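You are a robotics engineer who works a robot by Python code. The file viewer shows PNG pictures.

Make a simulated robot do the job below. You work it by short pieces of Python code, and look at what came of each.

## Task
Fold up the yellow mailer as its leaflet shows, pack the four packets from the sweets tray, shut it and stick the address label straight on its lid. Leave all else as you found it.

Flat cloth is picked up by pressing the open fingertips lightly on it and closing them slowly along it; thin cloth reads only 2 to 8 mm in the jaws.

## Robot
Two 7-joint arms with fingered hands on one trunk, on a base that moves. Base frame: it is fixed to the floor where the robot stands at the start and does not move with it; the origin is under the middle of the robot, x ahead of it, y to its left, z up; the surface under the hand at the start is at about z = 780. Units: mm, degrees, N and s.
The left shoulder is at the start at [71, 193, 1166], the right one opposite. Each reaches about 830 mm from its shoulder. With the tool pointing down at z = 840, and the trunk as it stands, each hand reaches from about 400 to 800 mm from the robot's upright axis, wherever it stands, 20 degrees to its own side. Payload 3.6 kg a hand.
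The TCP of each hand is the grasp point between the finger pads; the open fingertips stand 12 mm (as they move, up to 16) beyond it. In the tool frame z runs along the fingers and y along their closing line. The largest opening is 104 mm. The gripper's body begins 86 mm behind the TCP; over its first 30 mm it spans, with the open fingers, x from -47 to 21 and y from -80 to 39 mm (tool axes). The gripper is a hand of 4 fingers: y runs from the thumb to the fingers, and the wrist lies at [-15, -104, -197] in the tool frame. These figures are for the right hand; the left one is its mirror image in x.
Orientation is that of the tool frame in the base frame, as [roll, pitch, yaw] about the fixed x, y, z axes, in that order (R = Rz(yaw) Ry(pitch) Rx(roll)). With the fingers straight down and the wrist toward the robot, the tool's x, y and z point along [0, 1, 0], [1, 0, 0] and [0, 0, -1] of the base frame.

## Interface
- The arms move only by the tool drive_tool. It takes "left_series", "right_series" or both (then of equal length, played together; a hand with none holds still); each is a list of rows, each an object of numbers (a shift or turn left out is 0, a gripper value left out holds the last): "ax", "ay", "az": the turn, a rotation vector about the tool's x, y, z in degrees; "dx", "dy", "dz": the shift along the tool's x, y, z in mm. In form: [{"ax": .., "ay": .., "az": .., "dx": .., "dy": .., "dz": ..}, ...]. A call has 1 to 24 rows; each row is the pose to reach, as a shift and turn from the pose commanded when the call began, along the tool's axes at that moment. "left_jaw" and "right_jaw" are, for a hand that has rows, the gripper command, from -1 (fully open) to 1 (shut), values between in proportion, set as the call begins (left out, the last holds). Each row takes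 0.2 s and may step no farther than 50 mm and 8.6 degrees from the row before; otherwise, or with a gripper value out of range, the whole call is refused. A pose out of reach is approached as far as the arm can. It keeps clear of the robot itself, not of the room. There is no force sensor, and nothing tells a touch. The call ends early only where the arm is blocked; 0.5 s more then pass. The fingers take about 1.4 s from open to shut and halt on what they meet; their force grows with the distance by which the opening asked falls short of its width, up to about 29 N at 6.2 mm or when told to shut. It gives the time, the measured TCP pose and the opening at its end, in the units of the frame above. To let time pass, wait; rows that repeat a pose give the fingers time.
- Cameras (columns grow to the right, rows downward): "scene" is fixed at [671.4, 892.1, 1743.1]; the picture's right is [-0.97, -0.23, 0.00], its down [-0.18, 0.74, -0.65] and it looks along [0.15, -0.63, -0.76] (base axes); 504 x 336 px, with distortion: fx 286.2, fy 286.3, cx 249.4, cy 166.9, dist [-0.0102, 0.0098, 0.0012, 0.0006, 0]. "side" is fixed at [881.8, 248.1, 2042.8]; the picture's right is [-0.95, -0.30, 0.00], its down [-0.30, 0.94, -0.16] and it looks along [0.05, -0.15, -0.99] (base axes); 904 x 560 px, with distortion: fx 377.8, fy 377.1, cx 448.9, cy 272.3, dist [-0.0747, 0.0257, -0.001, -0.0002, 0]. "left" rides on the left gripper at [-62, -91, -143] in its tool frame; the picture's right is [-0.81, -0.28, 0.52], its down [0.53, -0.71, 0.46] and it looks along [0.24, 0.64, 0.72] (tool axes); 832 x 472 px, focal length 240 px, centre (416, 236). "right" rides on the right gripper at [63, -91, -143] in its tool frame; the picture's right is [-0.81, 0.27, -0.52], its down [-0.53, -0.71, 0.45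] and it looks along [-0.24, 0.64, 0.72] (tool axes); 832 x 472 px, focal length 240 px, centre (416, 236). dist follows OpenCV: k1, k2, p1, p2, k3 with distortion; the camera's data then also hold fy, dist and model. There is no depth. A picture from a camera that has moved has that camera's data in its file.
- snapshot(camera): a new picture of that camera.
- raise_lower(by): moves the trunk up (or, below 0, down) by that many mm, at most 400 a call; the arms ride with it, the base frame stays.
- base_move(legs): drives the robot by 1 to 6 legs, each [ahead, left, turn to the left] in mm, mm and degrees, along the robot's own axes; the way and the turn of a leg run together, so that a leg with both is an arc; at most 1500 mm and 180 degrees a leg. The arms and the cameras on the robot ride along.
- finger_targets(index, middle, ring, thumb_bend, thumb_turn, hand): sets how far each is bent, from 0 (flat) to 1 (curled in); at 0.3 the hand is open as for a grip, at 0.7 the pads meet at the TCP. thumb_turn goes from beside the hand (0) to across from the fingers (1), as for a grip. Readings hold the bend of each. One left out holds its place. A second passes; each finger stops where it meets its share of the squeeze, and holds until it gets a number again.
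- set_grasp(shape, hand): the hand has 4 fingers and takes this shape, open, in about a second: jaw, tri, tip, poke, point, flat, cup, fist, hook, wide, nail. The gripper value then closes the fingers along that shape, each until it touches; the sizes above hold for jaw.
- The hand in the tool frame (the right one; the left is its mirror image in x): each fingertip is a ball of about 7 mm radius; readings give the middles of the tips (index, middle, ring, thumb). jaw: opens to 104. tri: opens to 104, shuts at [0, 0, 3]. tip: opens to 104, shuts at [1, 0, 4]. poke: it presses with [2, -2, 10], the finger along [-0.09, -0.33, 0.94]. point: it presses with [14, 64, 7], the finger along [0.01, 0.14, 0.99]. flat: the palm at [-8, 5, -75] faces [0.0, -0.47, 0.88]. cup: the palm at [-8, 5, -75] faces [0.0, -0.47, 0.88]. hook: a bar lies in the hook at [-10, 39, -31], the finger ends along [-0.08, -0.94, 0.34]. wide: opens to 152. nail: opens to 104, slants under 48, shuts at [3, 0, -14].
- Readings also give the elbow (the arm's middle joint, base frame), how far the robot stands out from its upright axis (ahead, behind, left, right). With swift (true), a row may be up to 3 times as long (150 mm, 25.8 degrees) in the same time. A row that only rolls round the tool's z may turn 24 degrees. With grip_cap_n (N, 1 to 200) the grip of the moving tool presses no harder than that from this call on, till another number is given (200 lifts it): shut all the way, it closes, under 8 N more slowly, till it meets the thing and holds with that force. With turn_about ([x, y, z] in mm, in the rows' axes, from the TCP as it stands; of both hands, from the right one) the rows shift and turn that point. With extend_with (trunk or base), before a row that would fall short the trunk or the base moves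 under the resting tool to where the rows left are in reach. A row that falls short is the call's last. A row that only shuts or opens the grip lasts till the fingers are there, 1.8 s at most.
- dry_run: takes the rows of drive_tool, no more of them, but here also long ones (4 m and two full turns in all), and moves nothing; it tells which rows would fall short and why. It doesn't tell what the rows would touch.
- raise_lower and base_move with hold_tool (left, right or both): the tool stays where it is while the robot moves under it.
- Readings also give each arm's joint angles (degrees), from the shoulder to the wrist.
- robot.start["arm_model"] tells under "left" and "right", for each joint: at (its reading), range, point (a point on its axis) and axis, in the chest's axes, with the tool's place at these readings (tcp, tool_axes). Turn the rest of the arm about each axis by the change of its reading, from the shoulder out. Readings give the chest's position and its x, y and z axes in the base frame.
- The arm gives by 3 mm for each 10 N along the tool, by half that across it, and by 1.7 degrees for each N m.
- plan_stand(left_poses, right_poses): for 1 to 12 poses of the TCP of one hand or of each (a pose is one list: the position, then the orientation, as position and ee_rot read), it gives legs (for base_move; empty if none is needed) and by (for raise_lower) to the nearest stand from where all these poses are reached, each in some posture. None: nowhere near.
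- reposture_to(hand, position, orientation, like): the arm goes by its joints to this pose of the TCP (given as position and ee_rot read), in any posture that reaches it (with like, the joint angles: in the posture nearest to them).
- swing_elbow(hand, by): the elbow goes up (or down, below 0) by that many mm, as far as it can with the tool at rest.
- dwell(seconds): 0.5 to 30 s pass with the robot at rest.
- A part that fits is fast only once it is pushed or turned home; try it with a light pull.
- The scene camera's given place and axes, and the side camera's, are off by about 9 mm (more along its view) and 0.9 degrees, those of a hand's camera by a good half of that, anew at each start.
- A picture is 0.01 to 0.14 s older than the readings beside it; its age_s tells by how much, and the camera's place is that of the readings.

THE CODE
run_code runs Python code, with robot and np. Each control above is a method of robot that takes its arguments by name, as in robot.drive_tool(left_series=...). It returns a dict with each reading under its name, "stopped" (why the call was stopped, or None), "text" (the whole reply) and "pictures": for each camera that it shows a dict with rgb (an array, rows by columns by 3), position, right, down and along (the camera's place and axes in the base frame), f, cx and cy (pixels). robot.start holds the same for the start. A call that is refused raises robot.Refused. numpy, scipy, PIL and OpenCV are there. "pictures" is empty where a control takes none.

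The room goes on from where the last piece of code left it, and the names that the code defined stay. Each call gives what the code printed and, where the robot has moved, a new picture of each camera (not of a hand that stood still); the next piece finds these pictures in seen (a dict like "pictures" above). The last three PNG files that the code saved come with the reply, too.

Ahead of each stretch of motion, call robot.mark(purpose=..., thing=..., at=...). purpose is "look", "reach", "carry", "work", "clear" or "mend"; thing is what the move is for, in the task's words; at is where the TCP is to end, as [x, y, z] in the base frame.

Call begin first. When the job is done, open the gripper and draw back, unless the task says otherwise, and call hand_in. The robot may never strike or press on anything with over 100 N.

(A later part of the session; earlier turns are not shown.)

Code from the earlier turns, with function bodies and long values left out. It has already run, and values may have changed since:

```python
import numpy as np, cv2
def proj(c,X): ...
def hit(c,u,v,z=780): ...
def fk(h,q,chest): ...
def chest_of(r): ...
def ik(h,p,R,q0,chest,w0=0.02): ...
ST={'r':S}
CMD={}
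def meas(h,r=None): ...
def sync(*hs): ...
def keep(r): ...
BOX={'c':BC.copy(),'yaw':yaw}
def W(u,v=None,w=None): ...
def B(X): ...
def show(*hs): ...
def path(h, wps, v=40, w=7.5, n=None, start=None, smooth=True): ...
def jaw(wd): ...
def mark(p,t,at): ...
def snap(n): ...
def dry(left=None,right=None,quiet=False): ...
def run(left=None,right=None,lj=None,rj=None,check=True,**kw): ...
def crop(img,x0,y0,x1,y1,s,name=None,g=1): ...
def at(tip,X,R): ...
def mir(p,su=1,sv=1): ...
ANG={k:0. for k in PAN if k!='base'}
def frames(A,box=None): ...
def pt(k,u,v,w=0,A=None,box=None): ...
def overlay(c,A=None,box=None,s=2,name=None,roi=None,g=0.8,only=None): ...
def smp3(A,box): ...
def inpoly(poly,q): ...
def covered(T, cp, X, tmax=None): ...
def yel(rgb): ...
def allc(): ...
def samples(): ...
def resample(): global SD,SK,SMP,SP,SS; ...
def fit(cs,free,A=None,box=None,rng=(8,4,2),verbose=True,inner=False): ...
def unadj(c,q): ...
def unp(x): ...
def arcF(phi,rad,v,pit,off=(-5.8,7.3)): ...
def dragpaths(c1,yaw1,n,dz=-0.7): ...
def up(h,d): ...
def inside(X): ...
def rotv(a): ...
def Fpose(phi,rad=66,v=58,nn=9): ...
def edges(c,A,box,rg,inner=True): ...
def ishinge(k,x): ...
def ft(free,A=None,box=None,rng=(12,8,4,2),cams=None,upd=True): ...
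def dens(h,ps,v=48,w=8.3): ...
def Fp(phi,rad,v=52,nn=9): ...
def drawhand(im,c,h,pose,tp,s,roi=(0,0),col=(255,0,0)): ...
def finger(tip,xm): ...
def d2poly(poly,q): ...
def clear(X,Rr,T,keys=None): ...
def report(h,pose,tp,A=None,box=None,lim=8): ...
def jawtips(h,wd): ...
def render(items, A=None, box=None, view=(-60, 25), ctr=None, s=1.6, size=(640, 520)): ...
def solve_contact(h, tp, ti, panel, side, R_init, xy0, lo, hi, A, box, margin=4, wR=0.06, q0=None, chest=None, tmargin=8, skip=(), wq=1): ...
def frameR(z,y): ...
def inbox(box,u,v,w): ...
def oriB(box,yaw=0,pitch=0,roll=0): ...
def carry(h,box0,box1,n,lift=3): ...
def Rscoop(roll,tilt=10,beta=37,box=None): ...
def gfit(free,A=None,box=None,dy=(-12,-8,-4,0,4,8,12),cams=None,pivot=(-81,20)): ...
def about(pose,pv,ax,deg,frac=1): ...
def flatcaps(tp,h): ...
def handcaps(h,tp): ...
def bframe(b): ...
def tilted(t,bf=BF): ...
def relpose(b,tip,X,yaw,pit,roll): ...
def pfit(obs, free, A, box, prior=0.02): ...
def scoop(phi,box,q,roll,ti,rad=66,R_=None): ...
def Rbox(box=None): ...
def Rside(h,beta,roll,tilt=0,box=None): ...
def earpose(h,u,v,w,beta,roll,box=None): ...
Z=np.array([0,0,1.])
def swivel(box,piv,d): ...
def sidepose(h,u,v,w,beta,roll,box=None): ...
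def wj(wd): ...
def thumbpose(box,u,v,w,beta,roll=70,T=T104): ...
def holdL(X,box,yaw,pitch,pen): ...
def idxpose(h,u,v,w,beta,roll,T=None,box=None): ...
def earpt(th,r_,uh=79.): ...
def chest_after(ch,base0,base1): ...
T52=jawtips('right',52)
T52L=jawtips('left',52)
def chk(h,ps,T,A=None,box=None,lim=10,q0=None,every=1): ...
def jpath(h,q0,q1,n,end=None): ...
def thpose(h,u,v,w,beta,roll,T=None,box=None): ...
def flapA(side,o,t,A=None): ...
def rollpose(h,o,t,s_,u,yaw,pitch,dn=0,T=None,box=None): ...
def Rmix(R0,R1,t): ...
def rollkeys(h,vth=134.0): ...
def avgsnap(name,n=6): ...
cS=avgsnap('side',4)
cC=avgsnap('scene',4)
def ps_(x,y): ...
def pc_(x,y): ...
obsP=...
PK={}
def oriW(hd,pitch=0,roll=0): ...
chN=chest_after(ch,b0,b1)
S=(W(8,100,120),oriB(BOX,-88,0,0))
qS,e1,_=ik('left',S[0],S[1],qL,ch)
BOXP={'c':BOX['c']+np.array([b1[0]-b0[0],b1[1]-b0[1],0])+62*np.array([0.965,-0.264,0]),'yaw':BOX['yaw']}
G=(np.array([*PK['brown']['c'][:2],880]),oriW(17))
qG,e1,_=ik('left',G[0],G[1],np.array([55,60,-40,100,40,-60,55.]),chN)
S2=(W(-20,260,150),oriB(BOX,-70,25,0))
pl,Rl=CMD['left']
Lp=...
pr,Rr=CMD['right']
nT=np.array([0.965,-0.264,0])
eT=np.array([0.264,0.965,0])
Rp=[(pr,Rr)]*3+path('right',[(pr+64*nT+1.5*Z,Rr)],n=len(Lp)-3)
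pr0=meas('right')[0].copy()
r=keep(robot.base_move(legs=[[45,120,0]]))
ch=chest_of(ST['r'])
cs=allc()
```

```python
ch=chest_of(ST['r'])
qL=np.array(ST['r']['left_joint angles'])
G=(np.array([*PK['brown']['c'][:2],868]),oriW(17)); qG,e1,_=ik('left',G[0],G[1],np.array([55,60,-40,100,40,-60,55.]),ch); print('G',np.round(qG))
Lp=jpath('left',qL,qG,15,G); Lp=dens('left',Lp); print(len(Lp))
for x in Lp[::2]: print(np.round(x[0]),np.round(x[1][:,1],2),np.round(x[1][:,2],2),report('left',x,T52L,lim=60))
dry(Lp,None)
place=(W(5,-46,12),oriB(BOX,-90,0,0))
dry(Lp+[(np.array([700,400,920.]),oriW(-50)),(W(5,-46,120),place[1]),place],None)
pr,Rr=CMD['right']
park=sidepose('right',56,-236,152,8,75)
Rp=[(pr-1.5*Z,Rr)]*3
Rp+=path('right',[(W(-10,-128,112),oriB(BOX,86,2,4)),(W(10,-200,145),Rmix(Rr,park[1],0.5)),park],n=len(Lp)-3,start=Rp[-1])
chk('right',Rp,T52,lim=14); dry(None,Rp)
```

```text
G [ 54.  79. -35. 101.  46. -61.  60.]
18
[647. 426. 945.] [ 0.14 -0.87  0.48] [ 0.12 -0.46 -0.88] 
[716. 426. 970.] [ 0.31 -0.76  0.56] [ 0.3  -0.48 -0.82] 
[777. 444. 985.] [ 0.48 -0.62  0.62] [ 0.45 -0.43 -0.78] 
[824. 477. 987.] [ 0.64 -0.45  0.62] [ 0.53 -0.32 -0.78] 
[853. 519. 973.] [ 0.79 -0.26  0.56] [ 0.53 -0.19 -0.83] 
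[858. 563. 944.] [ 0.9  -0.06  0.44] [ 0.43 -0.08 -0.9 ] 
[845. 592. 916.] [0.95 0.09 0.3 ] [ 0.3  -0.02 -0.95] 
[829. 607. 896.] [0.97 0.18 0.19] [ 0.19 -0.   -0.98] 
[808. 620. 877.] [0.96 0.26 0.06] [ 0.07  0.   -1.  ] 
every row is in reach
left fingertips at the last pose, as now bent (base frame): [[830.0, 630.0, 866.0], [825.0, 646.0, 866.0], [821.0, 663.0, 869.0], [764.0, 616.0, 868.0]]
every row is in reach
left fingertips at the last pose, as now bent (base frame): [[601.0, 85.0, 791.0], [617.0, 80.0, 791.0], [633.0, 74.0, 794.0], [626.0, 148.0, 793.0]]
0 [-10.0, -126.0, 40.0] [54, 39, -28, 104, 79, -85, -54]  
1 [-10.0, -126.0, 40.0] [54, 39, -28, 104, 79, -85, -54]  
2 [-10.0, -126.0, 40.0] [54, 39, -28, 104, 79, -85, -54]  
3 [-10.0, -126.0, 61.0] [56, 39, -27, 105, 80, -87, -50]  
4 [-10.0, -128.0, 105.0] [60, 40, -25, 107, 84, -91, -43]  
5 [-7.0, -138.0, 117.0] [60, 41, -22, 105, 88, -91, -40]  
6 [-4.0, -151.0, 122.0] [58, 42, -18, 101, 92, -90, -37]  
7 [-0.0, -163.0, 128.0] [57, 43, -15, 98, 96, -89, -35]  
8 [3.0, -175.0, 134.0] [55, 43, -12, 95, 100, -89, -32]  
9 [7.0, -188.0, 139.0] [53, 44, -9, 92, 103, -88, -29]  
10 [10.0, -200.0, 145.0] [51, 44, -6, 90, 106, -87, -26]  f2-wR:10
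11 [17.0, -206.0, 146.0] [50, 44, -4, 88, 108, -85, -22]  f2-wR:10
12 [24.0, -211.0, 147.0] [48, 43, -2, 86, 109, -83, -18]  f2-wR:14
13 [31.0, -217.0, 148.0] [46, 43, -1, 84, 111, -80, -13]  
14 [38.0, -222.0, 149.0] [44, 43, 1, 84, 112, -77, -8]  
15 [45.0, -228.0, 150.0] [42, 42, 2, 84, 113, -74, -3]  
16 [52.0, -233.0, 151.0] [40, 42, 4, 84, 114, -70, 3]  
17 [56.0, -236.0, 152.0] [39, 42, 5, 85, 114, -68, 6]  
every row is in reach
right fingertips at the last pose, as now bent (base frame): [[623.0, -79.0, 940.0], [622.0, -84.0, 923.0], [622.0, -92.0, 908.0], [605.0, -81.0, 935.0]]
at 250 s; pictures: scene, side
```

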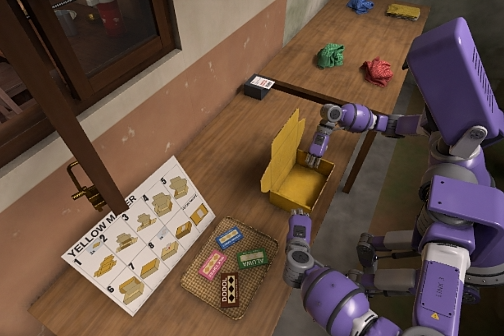

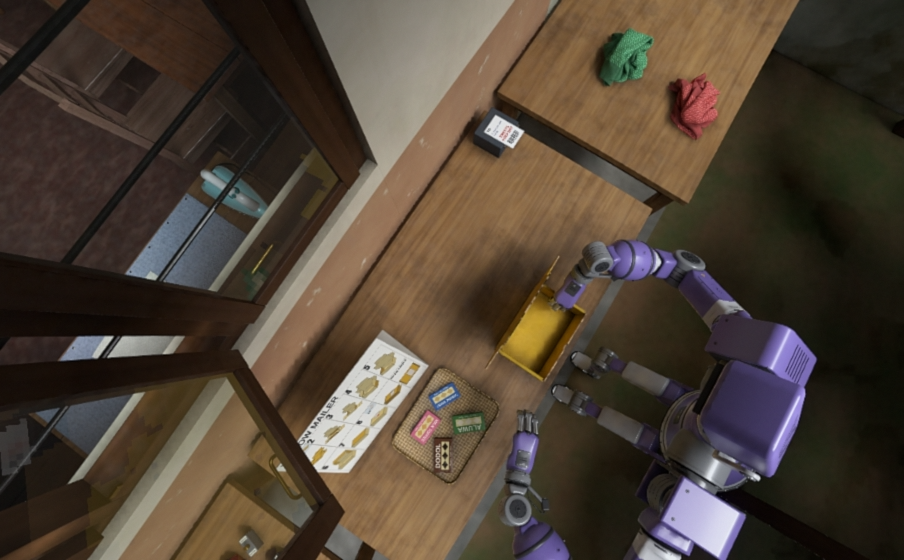

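```python
mark('reach','brown packet',Lp[-1][0])
r=run(Lp,Rp,jaw(76),jaw(52)); print(r['stopped']); show()
cs=allc()
ft(['x','y','yaw','B','F'],rng=(12,8,4,2))
crop(cs[0]['rgb'],150,60,750,472,2.6,'c0.png',0.9)
```

```text
None
left tcp(box) [ 32.  495.1  86.7] meas-cmd [-0.5 -0.3  0.7] dang [-0.1 -0.2  0.2] w 72.7 q [52.4, 79.1, -33.7, 101.4, 46.7, -60.9, 59.9]
   tips(tool) [[-5.9, 45.4, 3.7], [11.2, 45.7, 3.7], [28.1, 45.4, 1.5], [0.3, -46.4, 3.7]] bend [0.41, 0.41, 0.4, 0.43, 0.99]
   tips(box) [[73.0, 515.5, 83.2], [63.7, 529.9, 83.1], [54.0, 543.8, 85.3], [-6.7, 469.5, 82.8]]
right tcp(box) [  57.6 -233.9  150. ] meas-cmd [ 1.6  2.1 -2. ] dang [-0.1 -0.   0.3] w 75.3 q [39.1, 41.5, 4.8, 84.7, 113.0, -69.0, 6.3]
   tips(tool) [[5.9, 45.0, 3.8], [-11.1, 45.5, 4.6], [-26.9, 46.0, 0.8], [0.0, -46.1, 2.7]] bend [0.41, 0.41, 0.41, 0.42, 0.99]
   tips(box) [[101.3, -222.3, 154.7], [102.4, -225.8, 138.1], [104.0, -233.4, 123.9], [11.6, -237.9, 149.3]]
n [0, 231, 308, 387] med 0.54 c [624.6 162.  782. ] yaw -16.74 x=1.3(0.3) y=1.5(0.3) yaw=-0.1(0.1) B=86.1(0.1) F=85.0(0.3)
at 255 s; pictures: scene, right, left, side, c0.png
```

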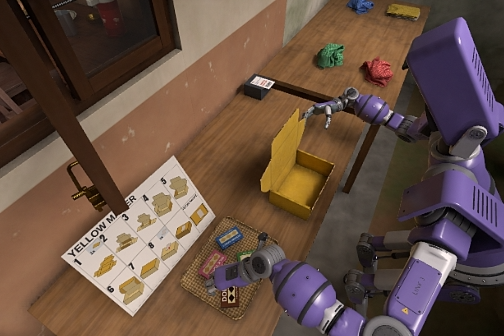

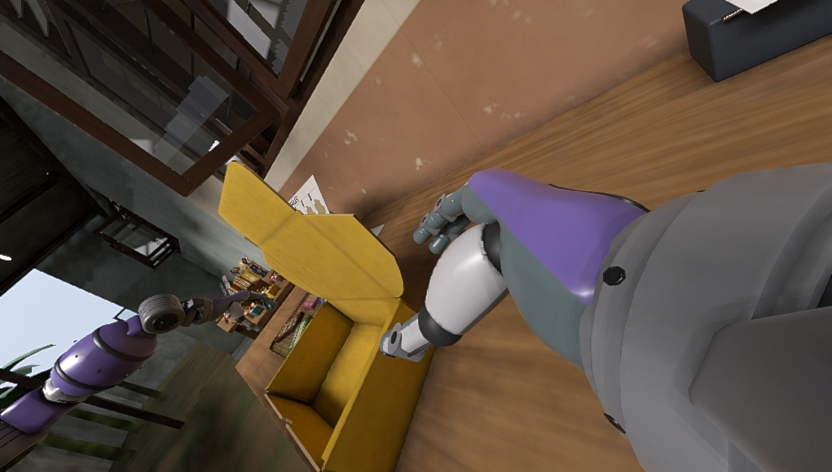

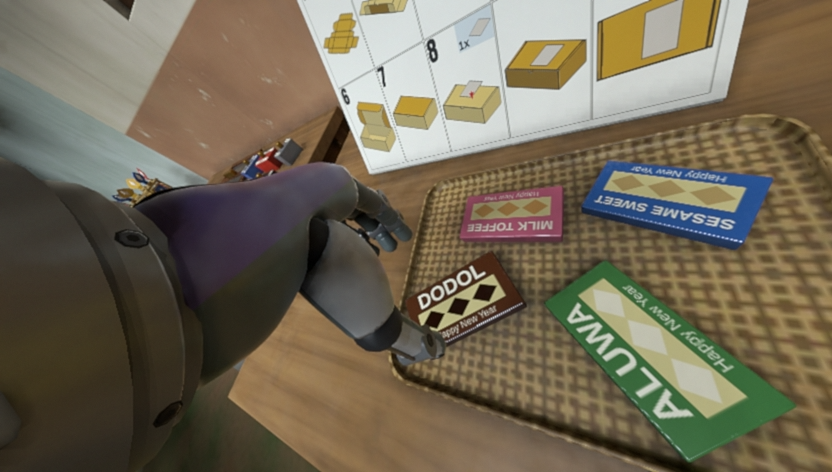

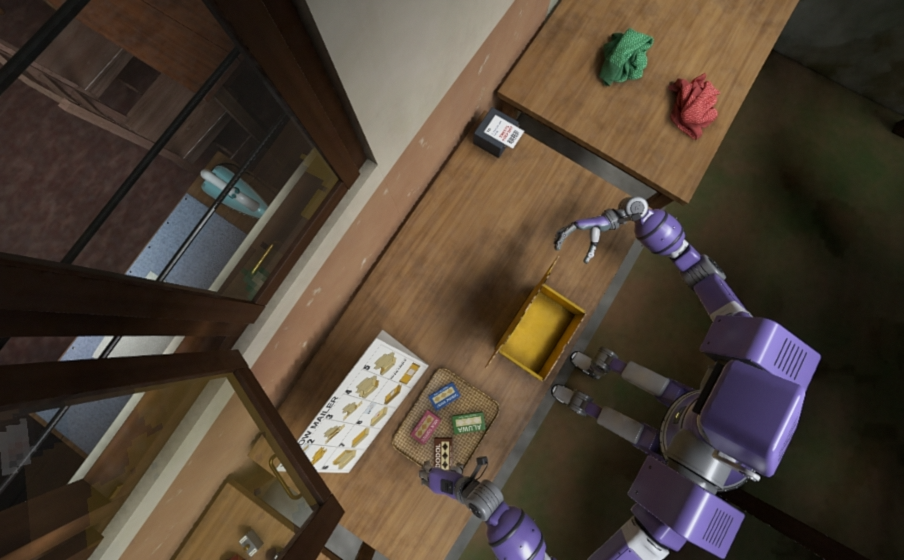

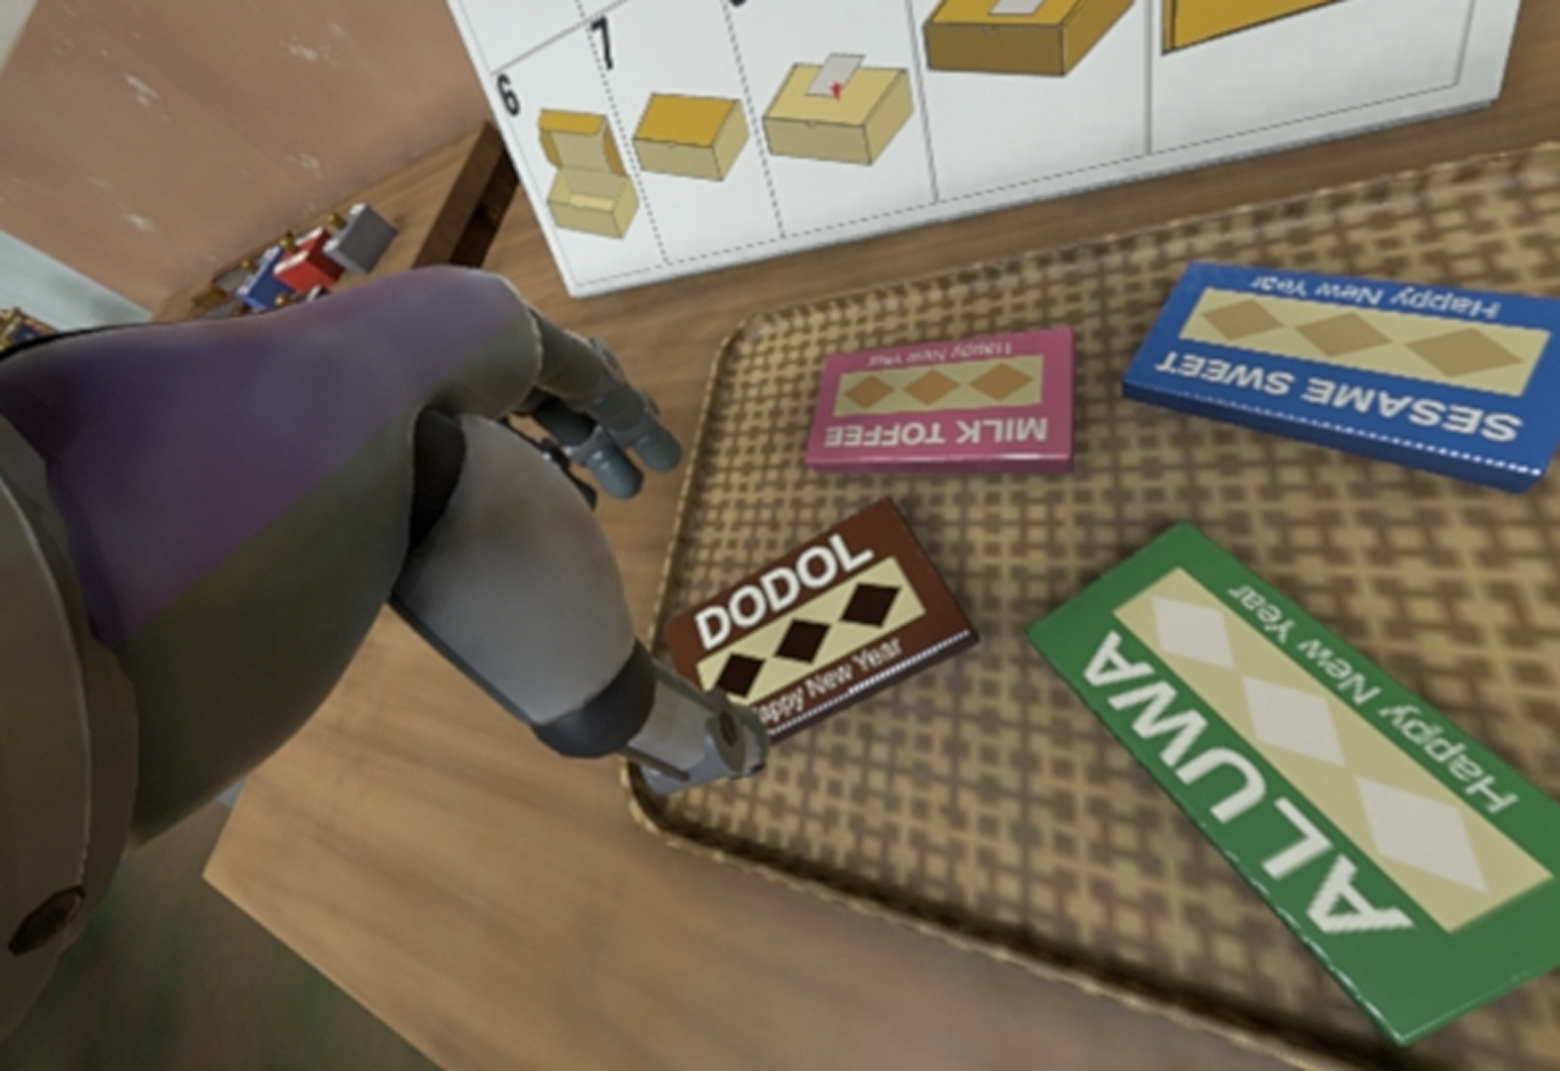

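```python
cL0=cs[0]; LEAF=cL0
crop(cL0['rgb'],395,150,805,472,4,'c0.png',0.8)
crop(cL0['rgb'],490,0,760,130,6,'c1.png',1.0)
```

```text
at 255 s; pictures: c0.png, c1.png
```

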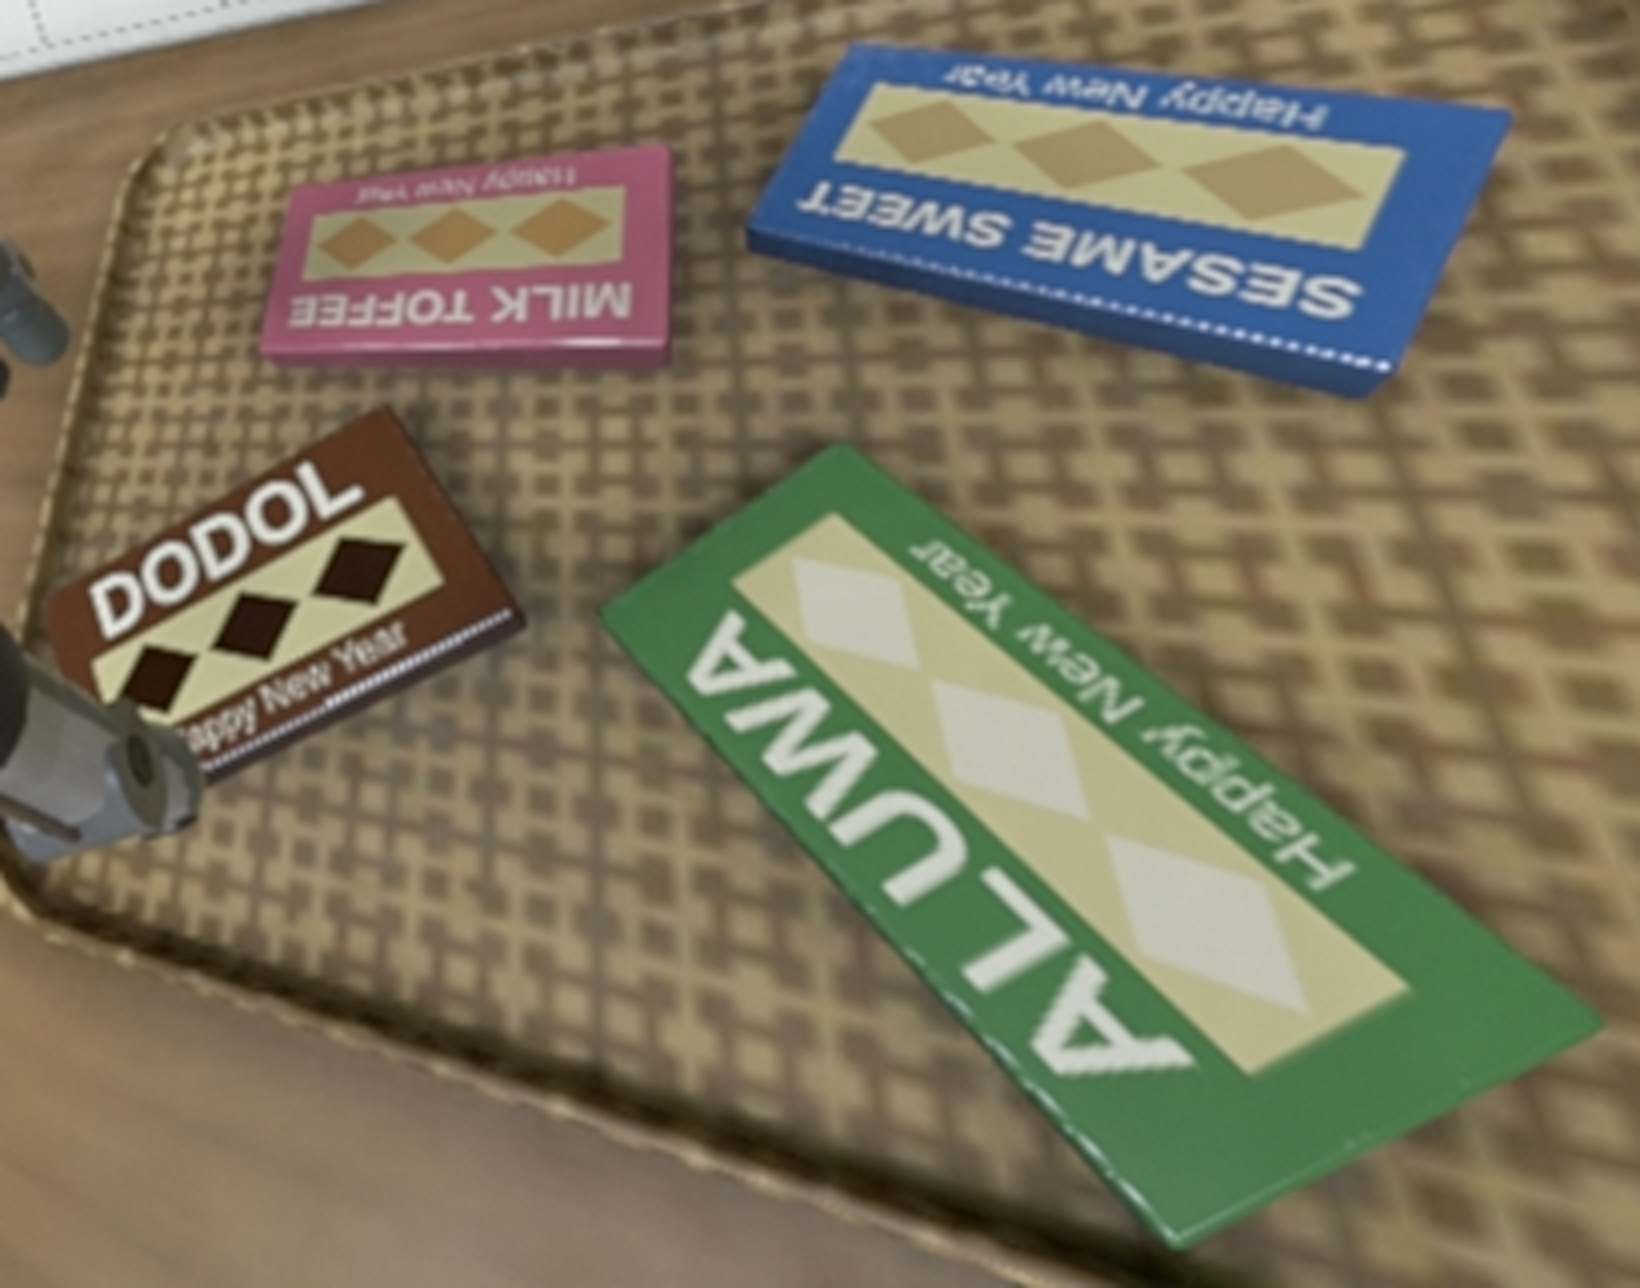

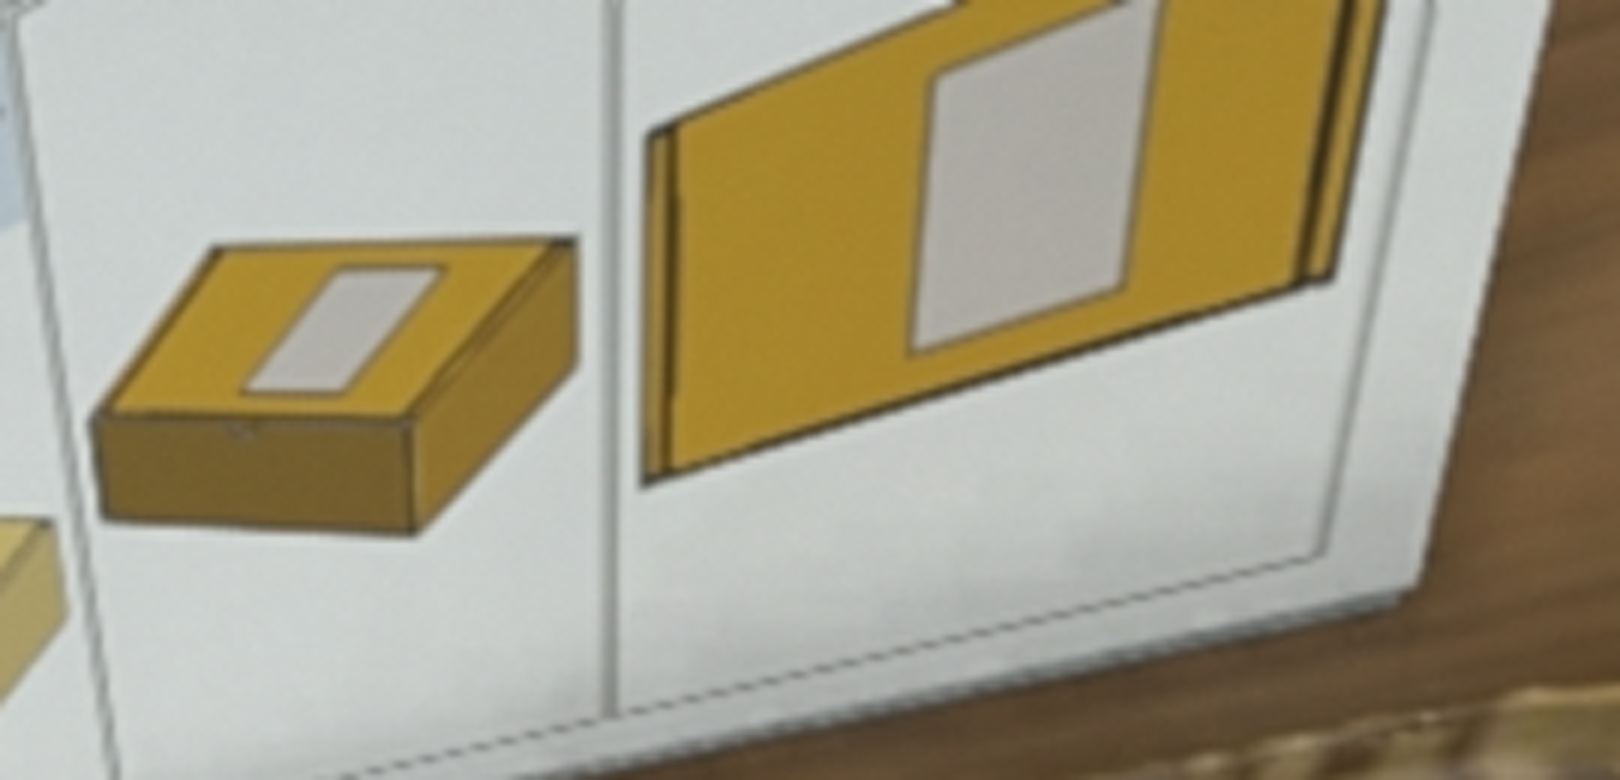

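```python
from scipy.optimize import least_squares
def pl_(x,y): return (395+(x+0.5)/4-0.5,150+(y+0.5)/4-0.5)
obsL={'blue':[(852,42),(1516,113),(1398,372),(748,228)],'pink':[(669,143),(672,343),(262,351),(293,186)],'green':[(842,440),(1610,1022),(1178,1248),(597,608)],'brown':[(382,408),(517,610),None,(42,600)]}
bot={'blue':[(3,(748,250)),(2,(1372,402))],'pink':[(1,(668,365))],'brown':[(1,(527,627))],'green':[]}
def P2(c,X):
    o=proj(c,np.array(X)); return np.array(o).reshape(-1)[:2]
for k in PK:
    X0=[hit(cS,*ps_(*s_),z=800) for s_ in obsP[k][0]]
    d0=PK[k]; hd=np.radians(d0['hd']); a_=np.array([np.cos(hd),np.sin(hd),0]); b_=np.array([-np.sin(hd),np.cos(hd),0])
    sg=[(np.sign((x-d0['c'])@a_),np.sign((x-d0['c'])@b_)) for x in X0]
    def corners(p):
        a=np.array([np.cos(p[3]),np.sin(p[3]),0]); b=np.array([-np.sin(p[3]),np.cos(p[3]),0])
        return [p[:3]+a*s1*p[4]/2+b*s2*p[5]/2 for s1,s2 in sg]
    def res(p):
        C_=corners(p); o=[]
        for i in range(4):
            o+=list((P2(cS,C_[i])-ps_(*obsP[k][0][i]))/0.6); o+=list((P2(cC,C_[i])-pc_(*obsP[k][1][i]))/0.6)
            if obsL[k][i]: o+=list((P2(cL0,C_[i])-pl_(*obsL[k][i]))/1.2)
        for i,px in bot[k]: o+=list((P2(cL0,C_[i]-np.array([0,0,p[6]]))-pl_(*px))/1.2)
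        o.append((p[6]-13)/20); return np.array(o)
    s=least_squares(res,np.array([*d0['c'],hd,d0['L'],d0['Wd'],13.]))
    p_=s.x; print(k,np.round(p_[:3],1),round(np.degrees(p_[3]),1),np.round(p_[4:],1),'rms',round(np.sqrt(np.mean(s.fun**2)),2))
    PK[k].update(c=p_[:3].copy(),hd=np.degrees(p_[3]),L=p_[4],Wd=p_[5],th=p_[6])
```

```text
blue [847.2 449.5 798.6] 48.6 [88.2 50.   9.1] rms 0.46
pink [875.3 558.4 798.7] 71.8 [94.9 52.1  9.5] rms 1.01
green [750.9 504.9 801.8] 25.6 [96.9 53.8 13. ] rms 0.92
brown [797.6 623.7 798.1] 107.0 [105.4  55.5  14.1] rms 1.13
at 255 s; pictures: none, as the robot has not moved
```

```python
def grasp_pose(k,z,dx=4.0):
    R_=oriW(PK[k]['hd']-90); return (np.array([*PK[k]['c'][:2],z])-R_[:,0]*dx,R_)
Lp=path('left',[grasp_pose('brown',816)],v=18)
mark('reach','brown packet',grasp_pose('brown',798)[0])
r=run(Lp,None); show()
cL1=snap('left')
import cv2
def patch(c,x0,y0,z,h=22,s=1.5):
    xs=np.arange(-h,h,1/s); X,Y=np.meshgrid(x0+xs,y0+xs); Pp=np.c_[X.ravel(),Y.ravel(),np.full(X.size,z)]
    uv=np.array(proj(c,Pp)); uv=uv.reshape(-1,2) if uv.shape[-1]==2 else uv.T
    g=cv2.cvtColor(c['rgb'],cv2.COLOR_RGB2GRAY).astype(np.float32)
    o=cv2.remap(g,uv[:,0].reshape(X.shape).astype(np.float32),uv[:,1].reshape(X.shape).astype(np.float32),cv2.INTER_LINEAR)
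    o=cv2.GaussianBlur(o,(0,0),1.0)-cv2.GaussianBlur(o,(0,0),8); return o/ (o.std()+1e-6)
for nm,(x0,y0),zs in [('floor1',(812,545),np.arange(778,798,0.5)),('floor2',(735,575),np.arange(778,798,0.5)),('floor3',(800,495),np.arange(778,798,0.5)),('floor4',(858,635),np.arange(778,798,0.5))]+[(k,PK[k]['c'][:2],np.arange(788,810,0.5)) for k in PK]:
    sc=[(patch(cL0,x0,y0,z,16)*patch(cL1,x0,y0,z,16)).mean() for z in zs]
    print(nm,zs[int(np.argmax(sc))],round(max(sc),2))
```

```text
left tcp(box) [ 33.8 490.2  35.7] meas-cmd [-1.1  1.5  1.7] dang [-0.1 -0.2  0.1] w 72.7 q [49.6, 73.8, -35.6, 97.1, 40.4, -56.9, 61.6]
   tips(tool) [[-5.9, 45.4, 3.7], [11.2, 45.7, 3.7], [28.1, 45.4, 1.5], [0.3, -46.4, 3.7]] bend [0.41, 0.41, 0.4, 0.43, 0.99]
   tips(box) [[74.8, 510.6, 32.2], [65.6, 525.0, 32.1], [55.9, 538.9, 34.3], [-4.9, 464.6, 31.8]]
right tcp(box) [  57.1 -235.4  150. ] meas-cmd [ 1.6  2.3 -2. ] dang [-0.1 -0.1  0.2] w 75.3 q [39.1, 41.5, 4.7, 84.7, 112.9, -69.0, 6.3]
   tips(tool) [[5.9, 45.0, 3.8], [-11.1, 45.5, 4.6], [-26.9, 46.0, 0.8], [0.0, -46.1, 2.7]] bend [0.41, 0.41, 0.41, 0.42, 0.99]
   tips(box) [[100.8, -223.8, 154.8], [101.9, -227.4, 138.2], [103.6, -235.0, 123.9], [11.1, -239.5, 149.2]]
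floor1 778.0 0.71
floor2 797.0 0.87
floor3 778.0 0.85
floor4 779.5 0.5
blue 788.0 0.86
pink 789.0 0.71
green 788.0 0.67
brown 793.0 0.85
at 256 s; pictures: scene, left, side
```

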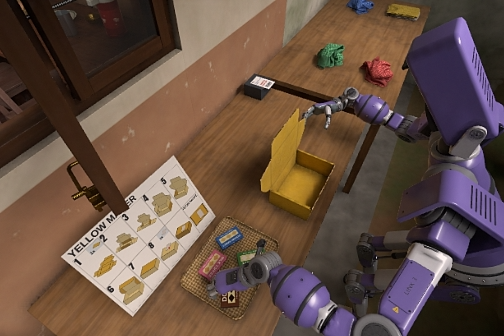

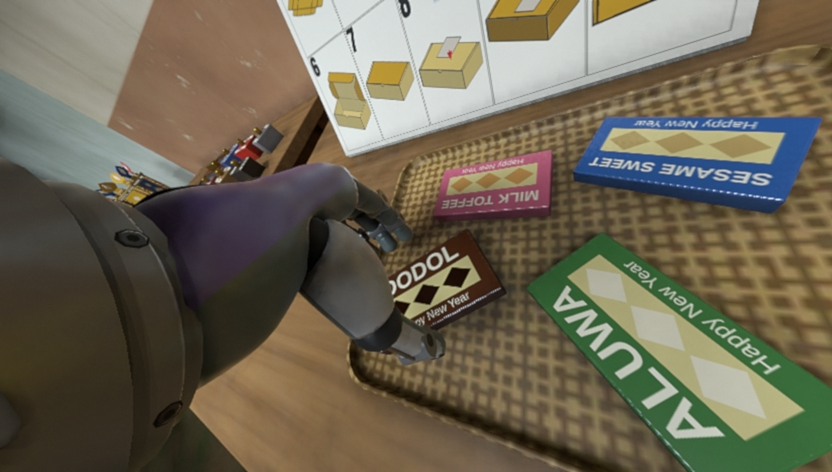

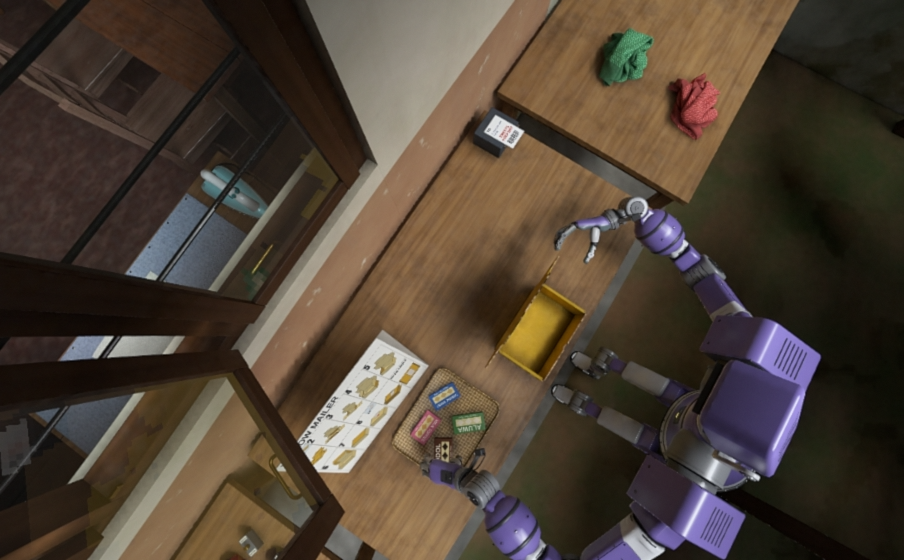

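```python
def ncc2(x0,y0,z,c1,h=14): return (patch(cL0,x0,y0,z,h)*patch(c1,x0,y0,z,h)).mean()
def shifted(c,d): 
    c=dict(c); c['position']=np.array(c['position'])+d; return c
from scipy.optimize import minimize
tops=[(847.2,449.5),(875.3,558.4),(750.9,504.9),(800,612)]
zt=799.5
def cost(d): 
    c1=shifted(cL1,d); return -sum(ncc2(x,y,zt,c1,16) for x,y in tops)
best=min((minimize(cost,np.array(d0_),method='Nelder-Mead',options=dict(xatol=0.05,fatol=1e-3,initial_simplex=np.array(d0_)+np.r_[np.zeros((1,3)),np.eye(3)*1.0])) for d0_ in [(0,0,0.),(0,0,-2.5),(0,0,2.5)]),key=lambda s:s.fun)
print(best.x,best.fun); c1=shifted(cL1,best.x)
for nm,(x0,y0) in [('floor',(812,545)),('floor',(742,572)),('floor',(800,490)),('floor',(858,635)),('floor',(770,440)),('floor',(900,490)),('table',(680,560)),('table',(700,660))]+[('top',t) for t in tops]:
    zs=np.arange(770,810,0.5); sc=[ncc2(x0,y0,z,c1) for z in zs]; print(nm,(x0,y0),zs[int(np.argmax(sc))],round(max(sc),2))
```

```text
[ 0.937606   -1.27196131  1.59475587] -3.9361751079559326
floor (812, 545) 786.5 0.99
floor (742, 572) 785.5 1.0
floor (800, 490) 792.0 0.95
floor (858, 635) 784.0 0.62
floor (770, 440) 783.0 0.58
floor (900, 490) 787.5 0.97
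table (680, 560) 775.5 0.0
table (700, 660) 770.0 0.63
top (847.2, 449.5) 799.0 1.0
top (875.3, 558.4) 800.0 0.95
top (750.9, 504.9) 801.5 1.0
top (800, 612) 800.5 1.0
at 256 s; pictures: none, as the robot has not moved
```

```python
g=grasp_pose('brown',796.5)
Lp=path('left',[g],n=3)
r=run(Lp,None); show()
r=run([g],None,1.0,None,grip_cap_n=15); show()
Lp=[(g[0]+6*Z,g[1]),(g[0]+20*Z,g[1]),(g[0]+45*Z,g[1])]
mark('carry','brown packet',W(5,-46,12))
r=run(Lp,None); show()
```

```text
left tcp(box) [ 35.9 489.   16.9] meas-cmd [1.  0.3 2.4] dang [-0.1 -0.2  0.1] w 72.7 q [48.8, 71.7, -36.1, 95.0, 38.2, -55.3, 61.8]
   tips(tool) [[-5.9, 45.4, 3.7], [11.2, 45.7, 3.7], [28.1, 45.4, 1.5], [0.3, -46.4, 3.7]] bend [0.41, 0.41, 0.4, 0.43, 0.99]
   tips(box) [[76.9, 509.4, 13.4], [67.6, 523.7, 13.3], [57.9, 537.6, 15.5], [-2.8, 463.4, 13.0]]
right tcp(box) [  57.1 -235.4  150. ] meas-cmd [ 1.6  2.3 -2. ] dang [-0.1 -0.1  0.2] w 75.3 q [39.1, 41.5, 4.7, 84.7, 112.9, -69.0, 6.3]
   tips(tool) [[5.9, 45.0, 3.8], [-11.1, 45.5, 4.6], [-26.9, 46.0, 0.8], [0.0, -46.1, 2.7]] bend [0.41, 0.41, 0.41, 0.42, 0.99]
   tips(box) [[100.8, -223.8, 154.8], [101.9, -227.4, 138.2], [103.6, -235.0, 123.9], [11.1, -239.5, 149.2]]
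left tcp(box) [ 35.7 489.1  17. ] meas-cmd [0.8 0.4 2.5] dang [-0.1 -0.2  0.1] w 53.2 q [48.8, 71.7, -36.1, 95.0, 38.2, -55.4, 61.9]
   tips(tool) [[-5.1, 34.3, 3.5], [11.4, 33.6, 3.8], [28.1, 32.6, 1.3], [-0.6, -34.4, 3.6]] bend [0.5, 0.49, 0.5, 0.5, 1.0]
   tips(box) [[67.1, 504.0, 13.6], [57.3, 517.3, 13.3], [47.1, 530.6, 15.7], [7.5, 469.5, 13.3]]
right tcp(box) [  57.1 -235.4  150. ] meas-cmd [ 1.6  2.3 -2. ] dang [-0.1 -0.1  0.2] w 75.3 q [39.1, 41.5, 4.7, 84.7, 112.9, -69.0, 6.3]
   tips(tool) [[5.9, 45.0, 3.8], [-11.1, 45.5, 4.6], [-26.9, 46.0, 0.8], [0.0, -46.1, 2.7]] bend [0.41, 0.41, 0.41, 0.42, 0.99]
   tips(box) [[100.8, -223.8, 154.8], [101.9, -227.4, 138.2], [103.6, -235.0, 123.9], [11.1, -239.5, 149.2]]
left tcp(box) [ 33.5 489.2  60.5] meas-cmd [-1.4  0.5  1. ] dang [-0.  -0.2  0.1] w 51.7 q [50.4, 75.9, -33.8, 99.7, 42.8, -59.6, 61.0]
   tips(tool) [[-6.3, 33.6, 4.3], [11.0, 33.1, 4.5], [27.8, 33.1, 0.8], [-0.5, -33.6, 3.1]] bend [0.5, 0.5, 0.5, 0.51, 1.0]
   tips(box) [[64.9, 502.7, 56.3], [54.9, 516.8, 56.1], [45.5, 530.7, 59.8], [5.9, 470.1, 57.3]]
right tcp(box) [  57.  -235.6  150. ] meas-cmd [ 1.5  2.2 -2. ] dang [-0.1 -0.1  0.2] w 75.3 q [39.1, 41.5, 4.7, 84.7, 112.9, -69.0, 6.2]
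   tips(tool) [[5.9, 45.0, 3.8], [-11.1, 45.5, 4.6], [-26.9, 46.0, 0.8], [0.0, -46.1, 2.7]] bend [0.41, 0.41, 0.41, 0.42, 0.99]
   tips(box) [[100.8, -223.9, 154.8], [101.8, -227.5, 138.2], [103.5, -235.1, 123.9], [11.0, -239.6, 149.2]]
at 260 s; pictures: scene, left, side
```

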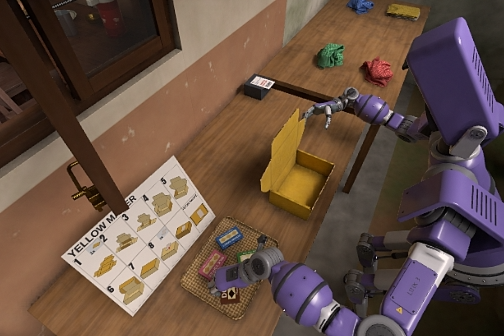

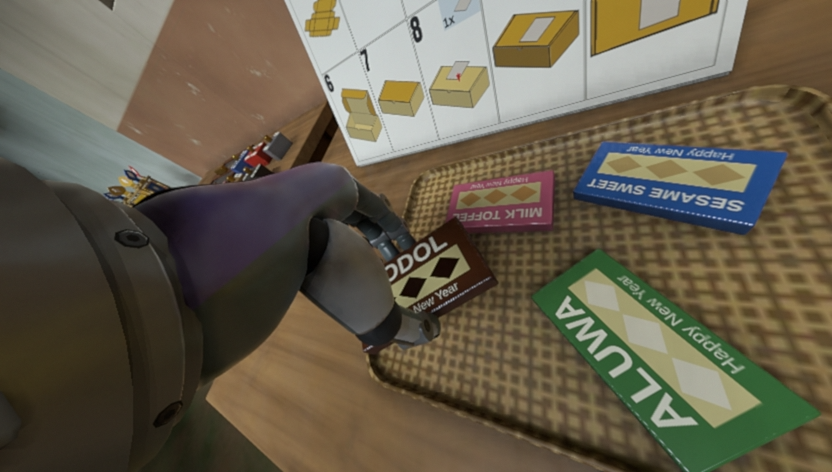

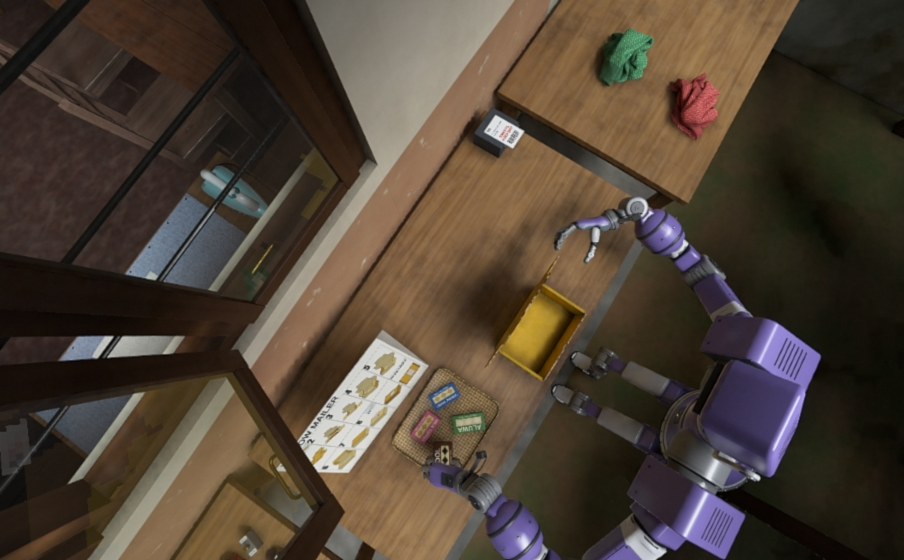

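```python
Rpl=oriB(BOX,-90,0,0)
def carry_path(v,wT,u=2):
    p0,R0=CMD['left']; b0_=B(p0)
    mid=(W(-6,215,122),Rmix(R0,Rpl,0.68))
    pts=[(W(b0_[0]*0.6,b0_[1]*0.65+75,max(b0_[2],95)),Rmix(R0,Rpl,0.25)),mid,(W(u,v+48,120),Rmix(R0,Rpl,0.97)),(W(u,v,84),Rpl),(W(u,v,wT+14),Rpl)]
    ps=path('left',pts,v=44,w=8.0)
    ps+=[(W(u,v,wT+5),Rpl),(W(u,v,wT),Rpl)]
    return ps
Lp=carry_path(-46,13); print(len(Lp))
chk('left',Lp,jawtips('left',56),lim=20); dry(Lp,None)
```

```text
22
0 [33.0, 477.0, 64.0] [51, 76, -34, 101, 44, -59, 58]  
1 [30.0, 453.0, 73.0] [50, 78, -34, 105, 47, -56, 53]  
2 [26.0, 430.0, 81.0] [50, 80, -34, 108, 50, -54, 48]  
3 [23.0, 406.0, 90.0] [51, 81, -34, 111, 54, -52, 41]  
4 [19.0, 382.0, 97.0] [52, 81, -35, 113, 58, -51, 34]  
5 [15.0, 357.0, 100.0] [53, 80, -35, 115, 61, -51, 27]  
6 [12.0, 331.0, 104.0] [54, 78, -35, 117, 65, -52, 20]  
7 [8.0, 306.0, 108.0] [56, 76, -36, 118, 68, -53, 13]  
8 [4.0, 281.0, 112.0] [58, 74, -36, 118, 72, -55, 6]  
9 [0.0, 255.0, 116.0] [61, 71, -37, 119, 75, -58, -1]  
10 [-4.0, 230.0, 120.0] [63, 67, -38, 119, 77, -61, -7]  
11 [-5.0, 198.0, 122.0] [67, 62, -40, 119, 78, -65, -11]  
12 [-4.0, 156.0, 121.0] [71, 55, -43, 118, 78, -69, -13]  
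13 [-2.0, 114.0, 121.0] [74, 48, -47, 115, 77, -72, -16]  
14 [-1.0, 73.0, 121.0] [77, 41, -50, 112, 77, -74, -19]  
15 [1.0, 31.0, 120.0] [80, 33, -53, 107, 78, -76, -23]  
16 [2.0, -8.0, 112.0] [82, 27, -56, 102, 77, -77, -27]  
17 [2.0, -42.0, 87.0] [81, 21, -59, 97, 75, -75, -30]  
18 [2.0, -46.0, 48.0] [78, 20, -61, 94, 73, -71, -34]  f0-eFR:20 f1-eBR:19 f2-eBR:15 f2-oR:20 f0-sR:18 f1-sR:18 f2-sR:13 f0-iR:18 f1-iR:18 f2-iR:13
19 [2.0, -46.0, 27.0] [77, 20, -62, 92, 72, -69, -36]  f0-base:14 f1-base:14 f2-base:18 th-base:15 f0-eFR:19 f1-eBR:19 f2-eBR:15 f2-oR:20 f0-iR:18 f1-iR:18 f2-iR:13 f0-table:17 f1-table:17 th-table:18
20 [2.0, -46.0, 18.0] [76, 20, -62, 91, 72, -68, -37]  f0-base:5 f1-base:5 f2-base:9 th-base:6 f0-eFR:19 f1-eBR:19 f2-eBR:15 f2-oR:20 f0-iR:18 f1-iR:18 f2-iR:13 f0-table:8 f1-table:8 f2-table:12 th-table:8
21 [2.0, -46.0, 13.0] [76, 20, -62, 90, 72, -68, -37]  f0-base:0 f1-base:0 f2-base:4 th-base:1 f0-eFR:19 f1-eBR:19 f2-eBR:15 f2-oR:20 f0-iR:18 f1-iR:18 f2-iR:13 f0-table:3 f1-table:3 f2-table:7 th-table:4
every row is in reach
left fingertips at the last pose, as now bent (base frame): [[599.0, 88.0, 792.0], [615.0, 83.0, 792.0], [632.0, 78.0, 796.0], [624.0, 150.0, 793.0]]
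at 260 s; pictures: scene, side
```

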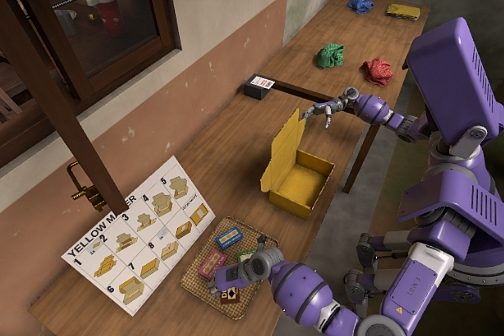

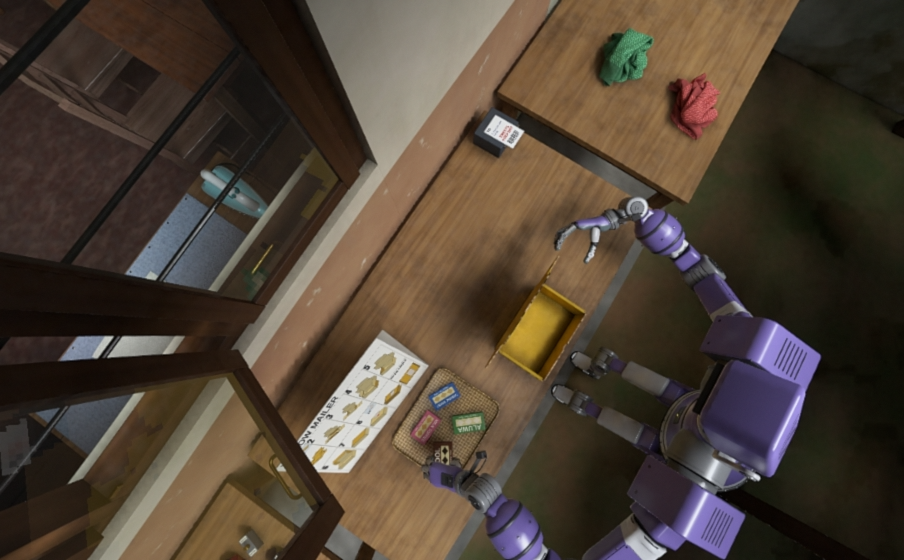

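```python
mark('carry','brown packet',Lp[-1][0])
r=run(Lp,None); show()
mark('clear','brown packet',Lp[-1][0]+100*Z)
r=run([Lp[-1]],None,jaw(70)); show()
```

```text
left tcp(box) [  3.5 -46.2  15.5] meas-cmd [ 1.5 -0.2  2.5] dang [ 0.  -0.2  0.2] w 51.7 q [75.6, 20.2, -61.8, 90.9, 71.0, -68.1, -36.6]
   tips(tool) [[-6.3, 33.6, 4.3], [11.0, 33.1, 4.5], [27.8, 33.1, 0.8], [1.4, -34.3, 3.0]] bend [0.5, 0.5, 0.5, 0.51, 1.0]
   tips(box) [[-2.6, -79.9, 11.1], [14.7, -79.3, 11.0], [31.4, -79.2, 14.7], [4.8, -11.9, 12.6]]
right tcp(box) [  56.9 -235.4  150. ] meas-cmd [ 1.5  2.4 -2. ] dang [-0.1 -0.1  0.2] w 75.3 q [39.1, 41.5, 4.8, 84.8, 112.9, -69.0, 6.3]
   tips(tool) [[5.9, 45.0, 3.8], [-11.1, 45.5, 4.6], [-26.9, 46.0, 0.8], [0.0, -46.1, 2.7]] bend [0.41, 0.41, 0.41, 0.42, 0.99]
   tips(box) [[100.7, -223.7, 154.8], [101.8, -227.3, 138.2], [103.4, -234.9, 123.9], [11.0, -239.4, 149.2]]
left tcp(box) [  2.4 -44.6  13.1] meas-cmd [0.4 1.4 0.1] dang [ 0.3 -0.2  0.2] w 69.2 q [75.5, 20.2, -61.9, 90.8, 70.9, -68.0, -36.6]
   tips(tool) [[-5.2, 40.4, 4.4], [10.1, 42.1, 4.5], [27.1, 42.9, 1.5], [0.3, -43.4, 3.1]] bend [0.44, 0.44, 0.43, 0.44, 0.99]
   tips(box) [[-2.6, -85.0, 8.5], [12.7, -86.6, 8.4], [29.7, -87.4, 11.4], [2.5, -1.2, 10.2]]
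right tcp(box) [  57.1 -235.4  150. ] meas-cmd [ 1.6  2.3 -2. ] dang [-0.1 -0.1  0.2] w 75.3 q [39.1, 41.5, 4.8, 84.8, 112.9, -69.0, 6.3]
   tips(tool) [[5.9, 45.0, 3.8], [-11.1, 45.5, 4.6], [-26.9, 46.0, 0.8], [0.0, -46.1, 2.7]] bend [0.41, 0.41, 0.41, 0.42, 0.99]
   tips(box) [[100.8, -223.8, 154.8], [101.9, -227.4, 138.2], [103.6, -235.0, 123.9], [11.1, -239.5, 149.2]]
at 266 s; pictures: scene, left, side
```

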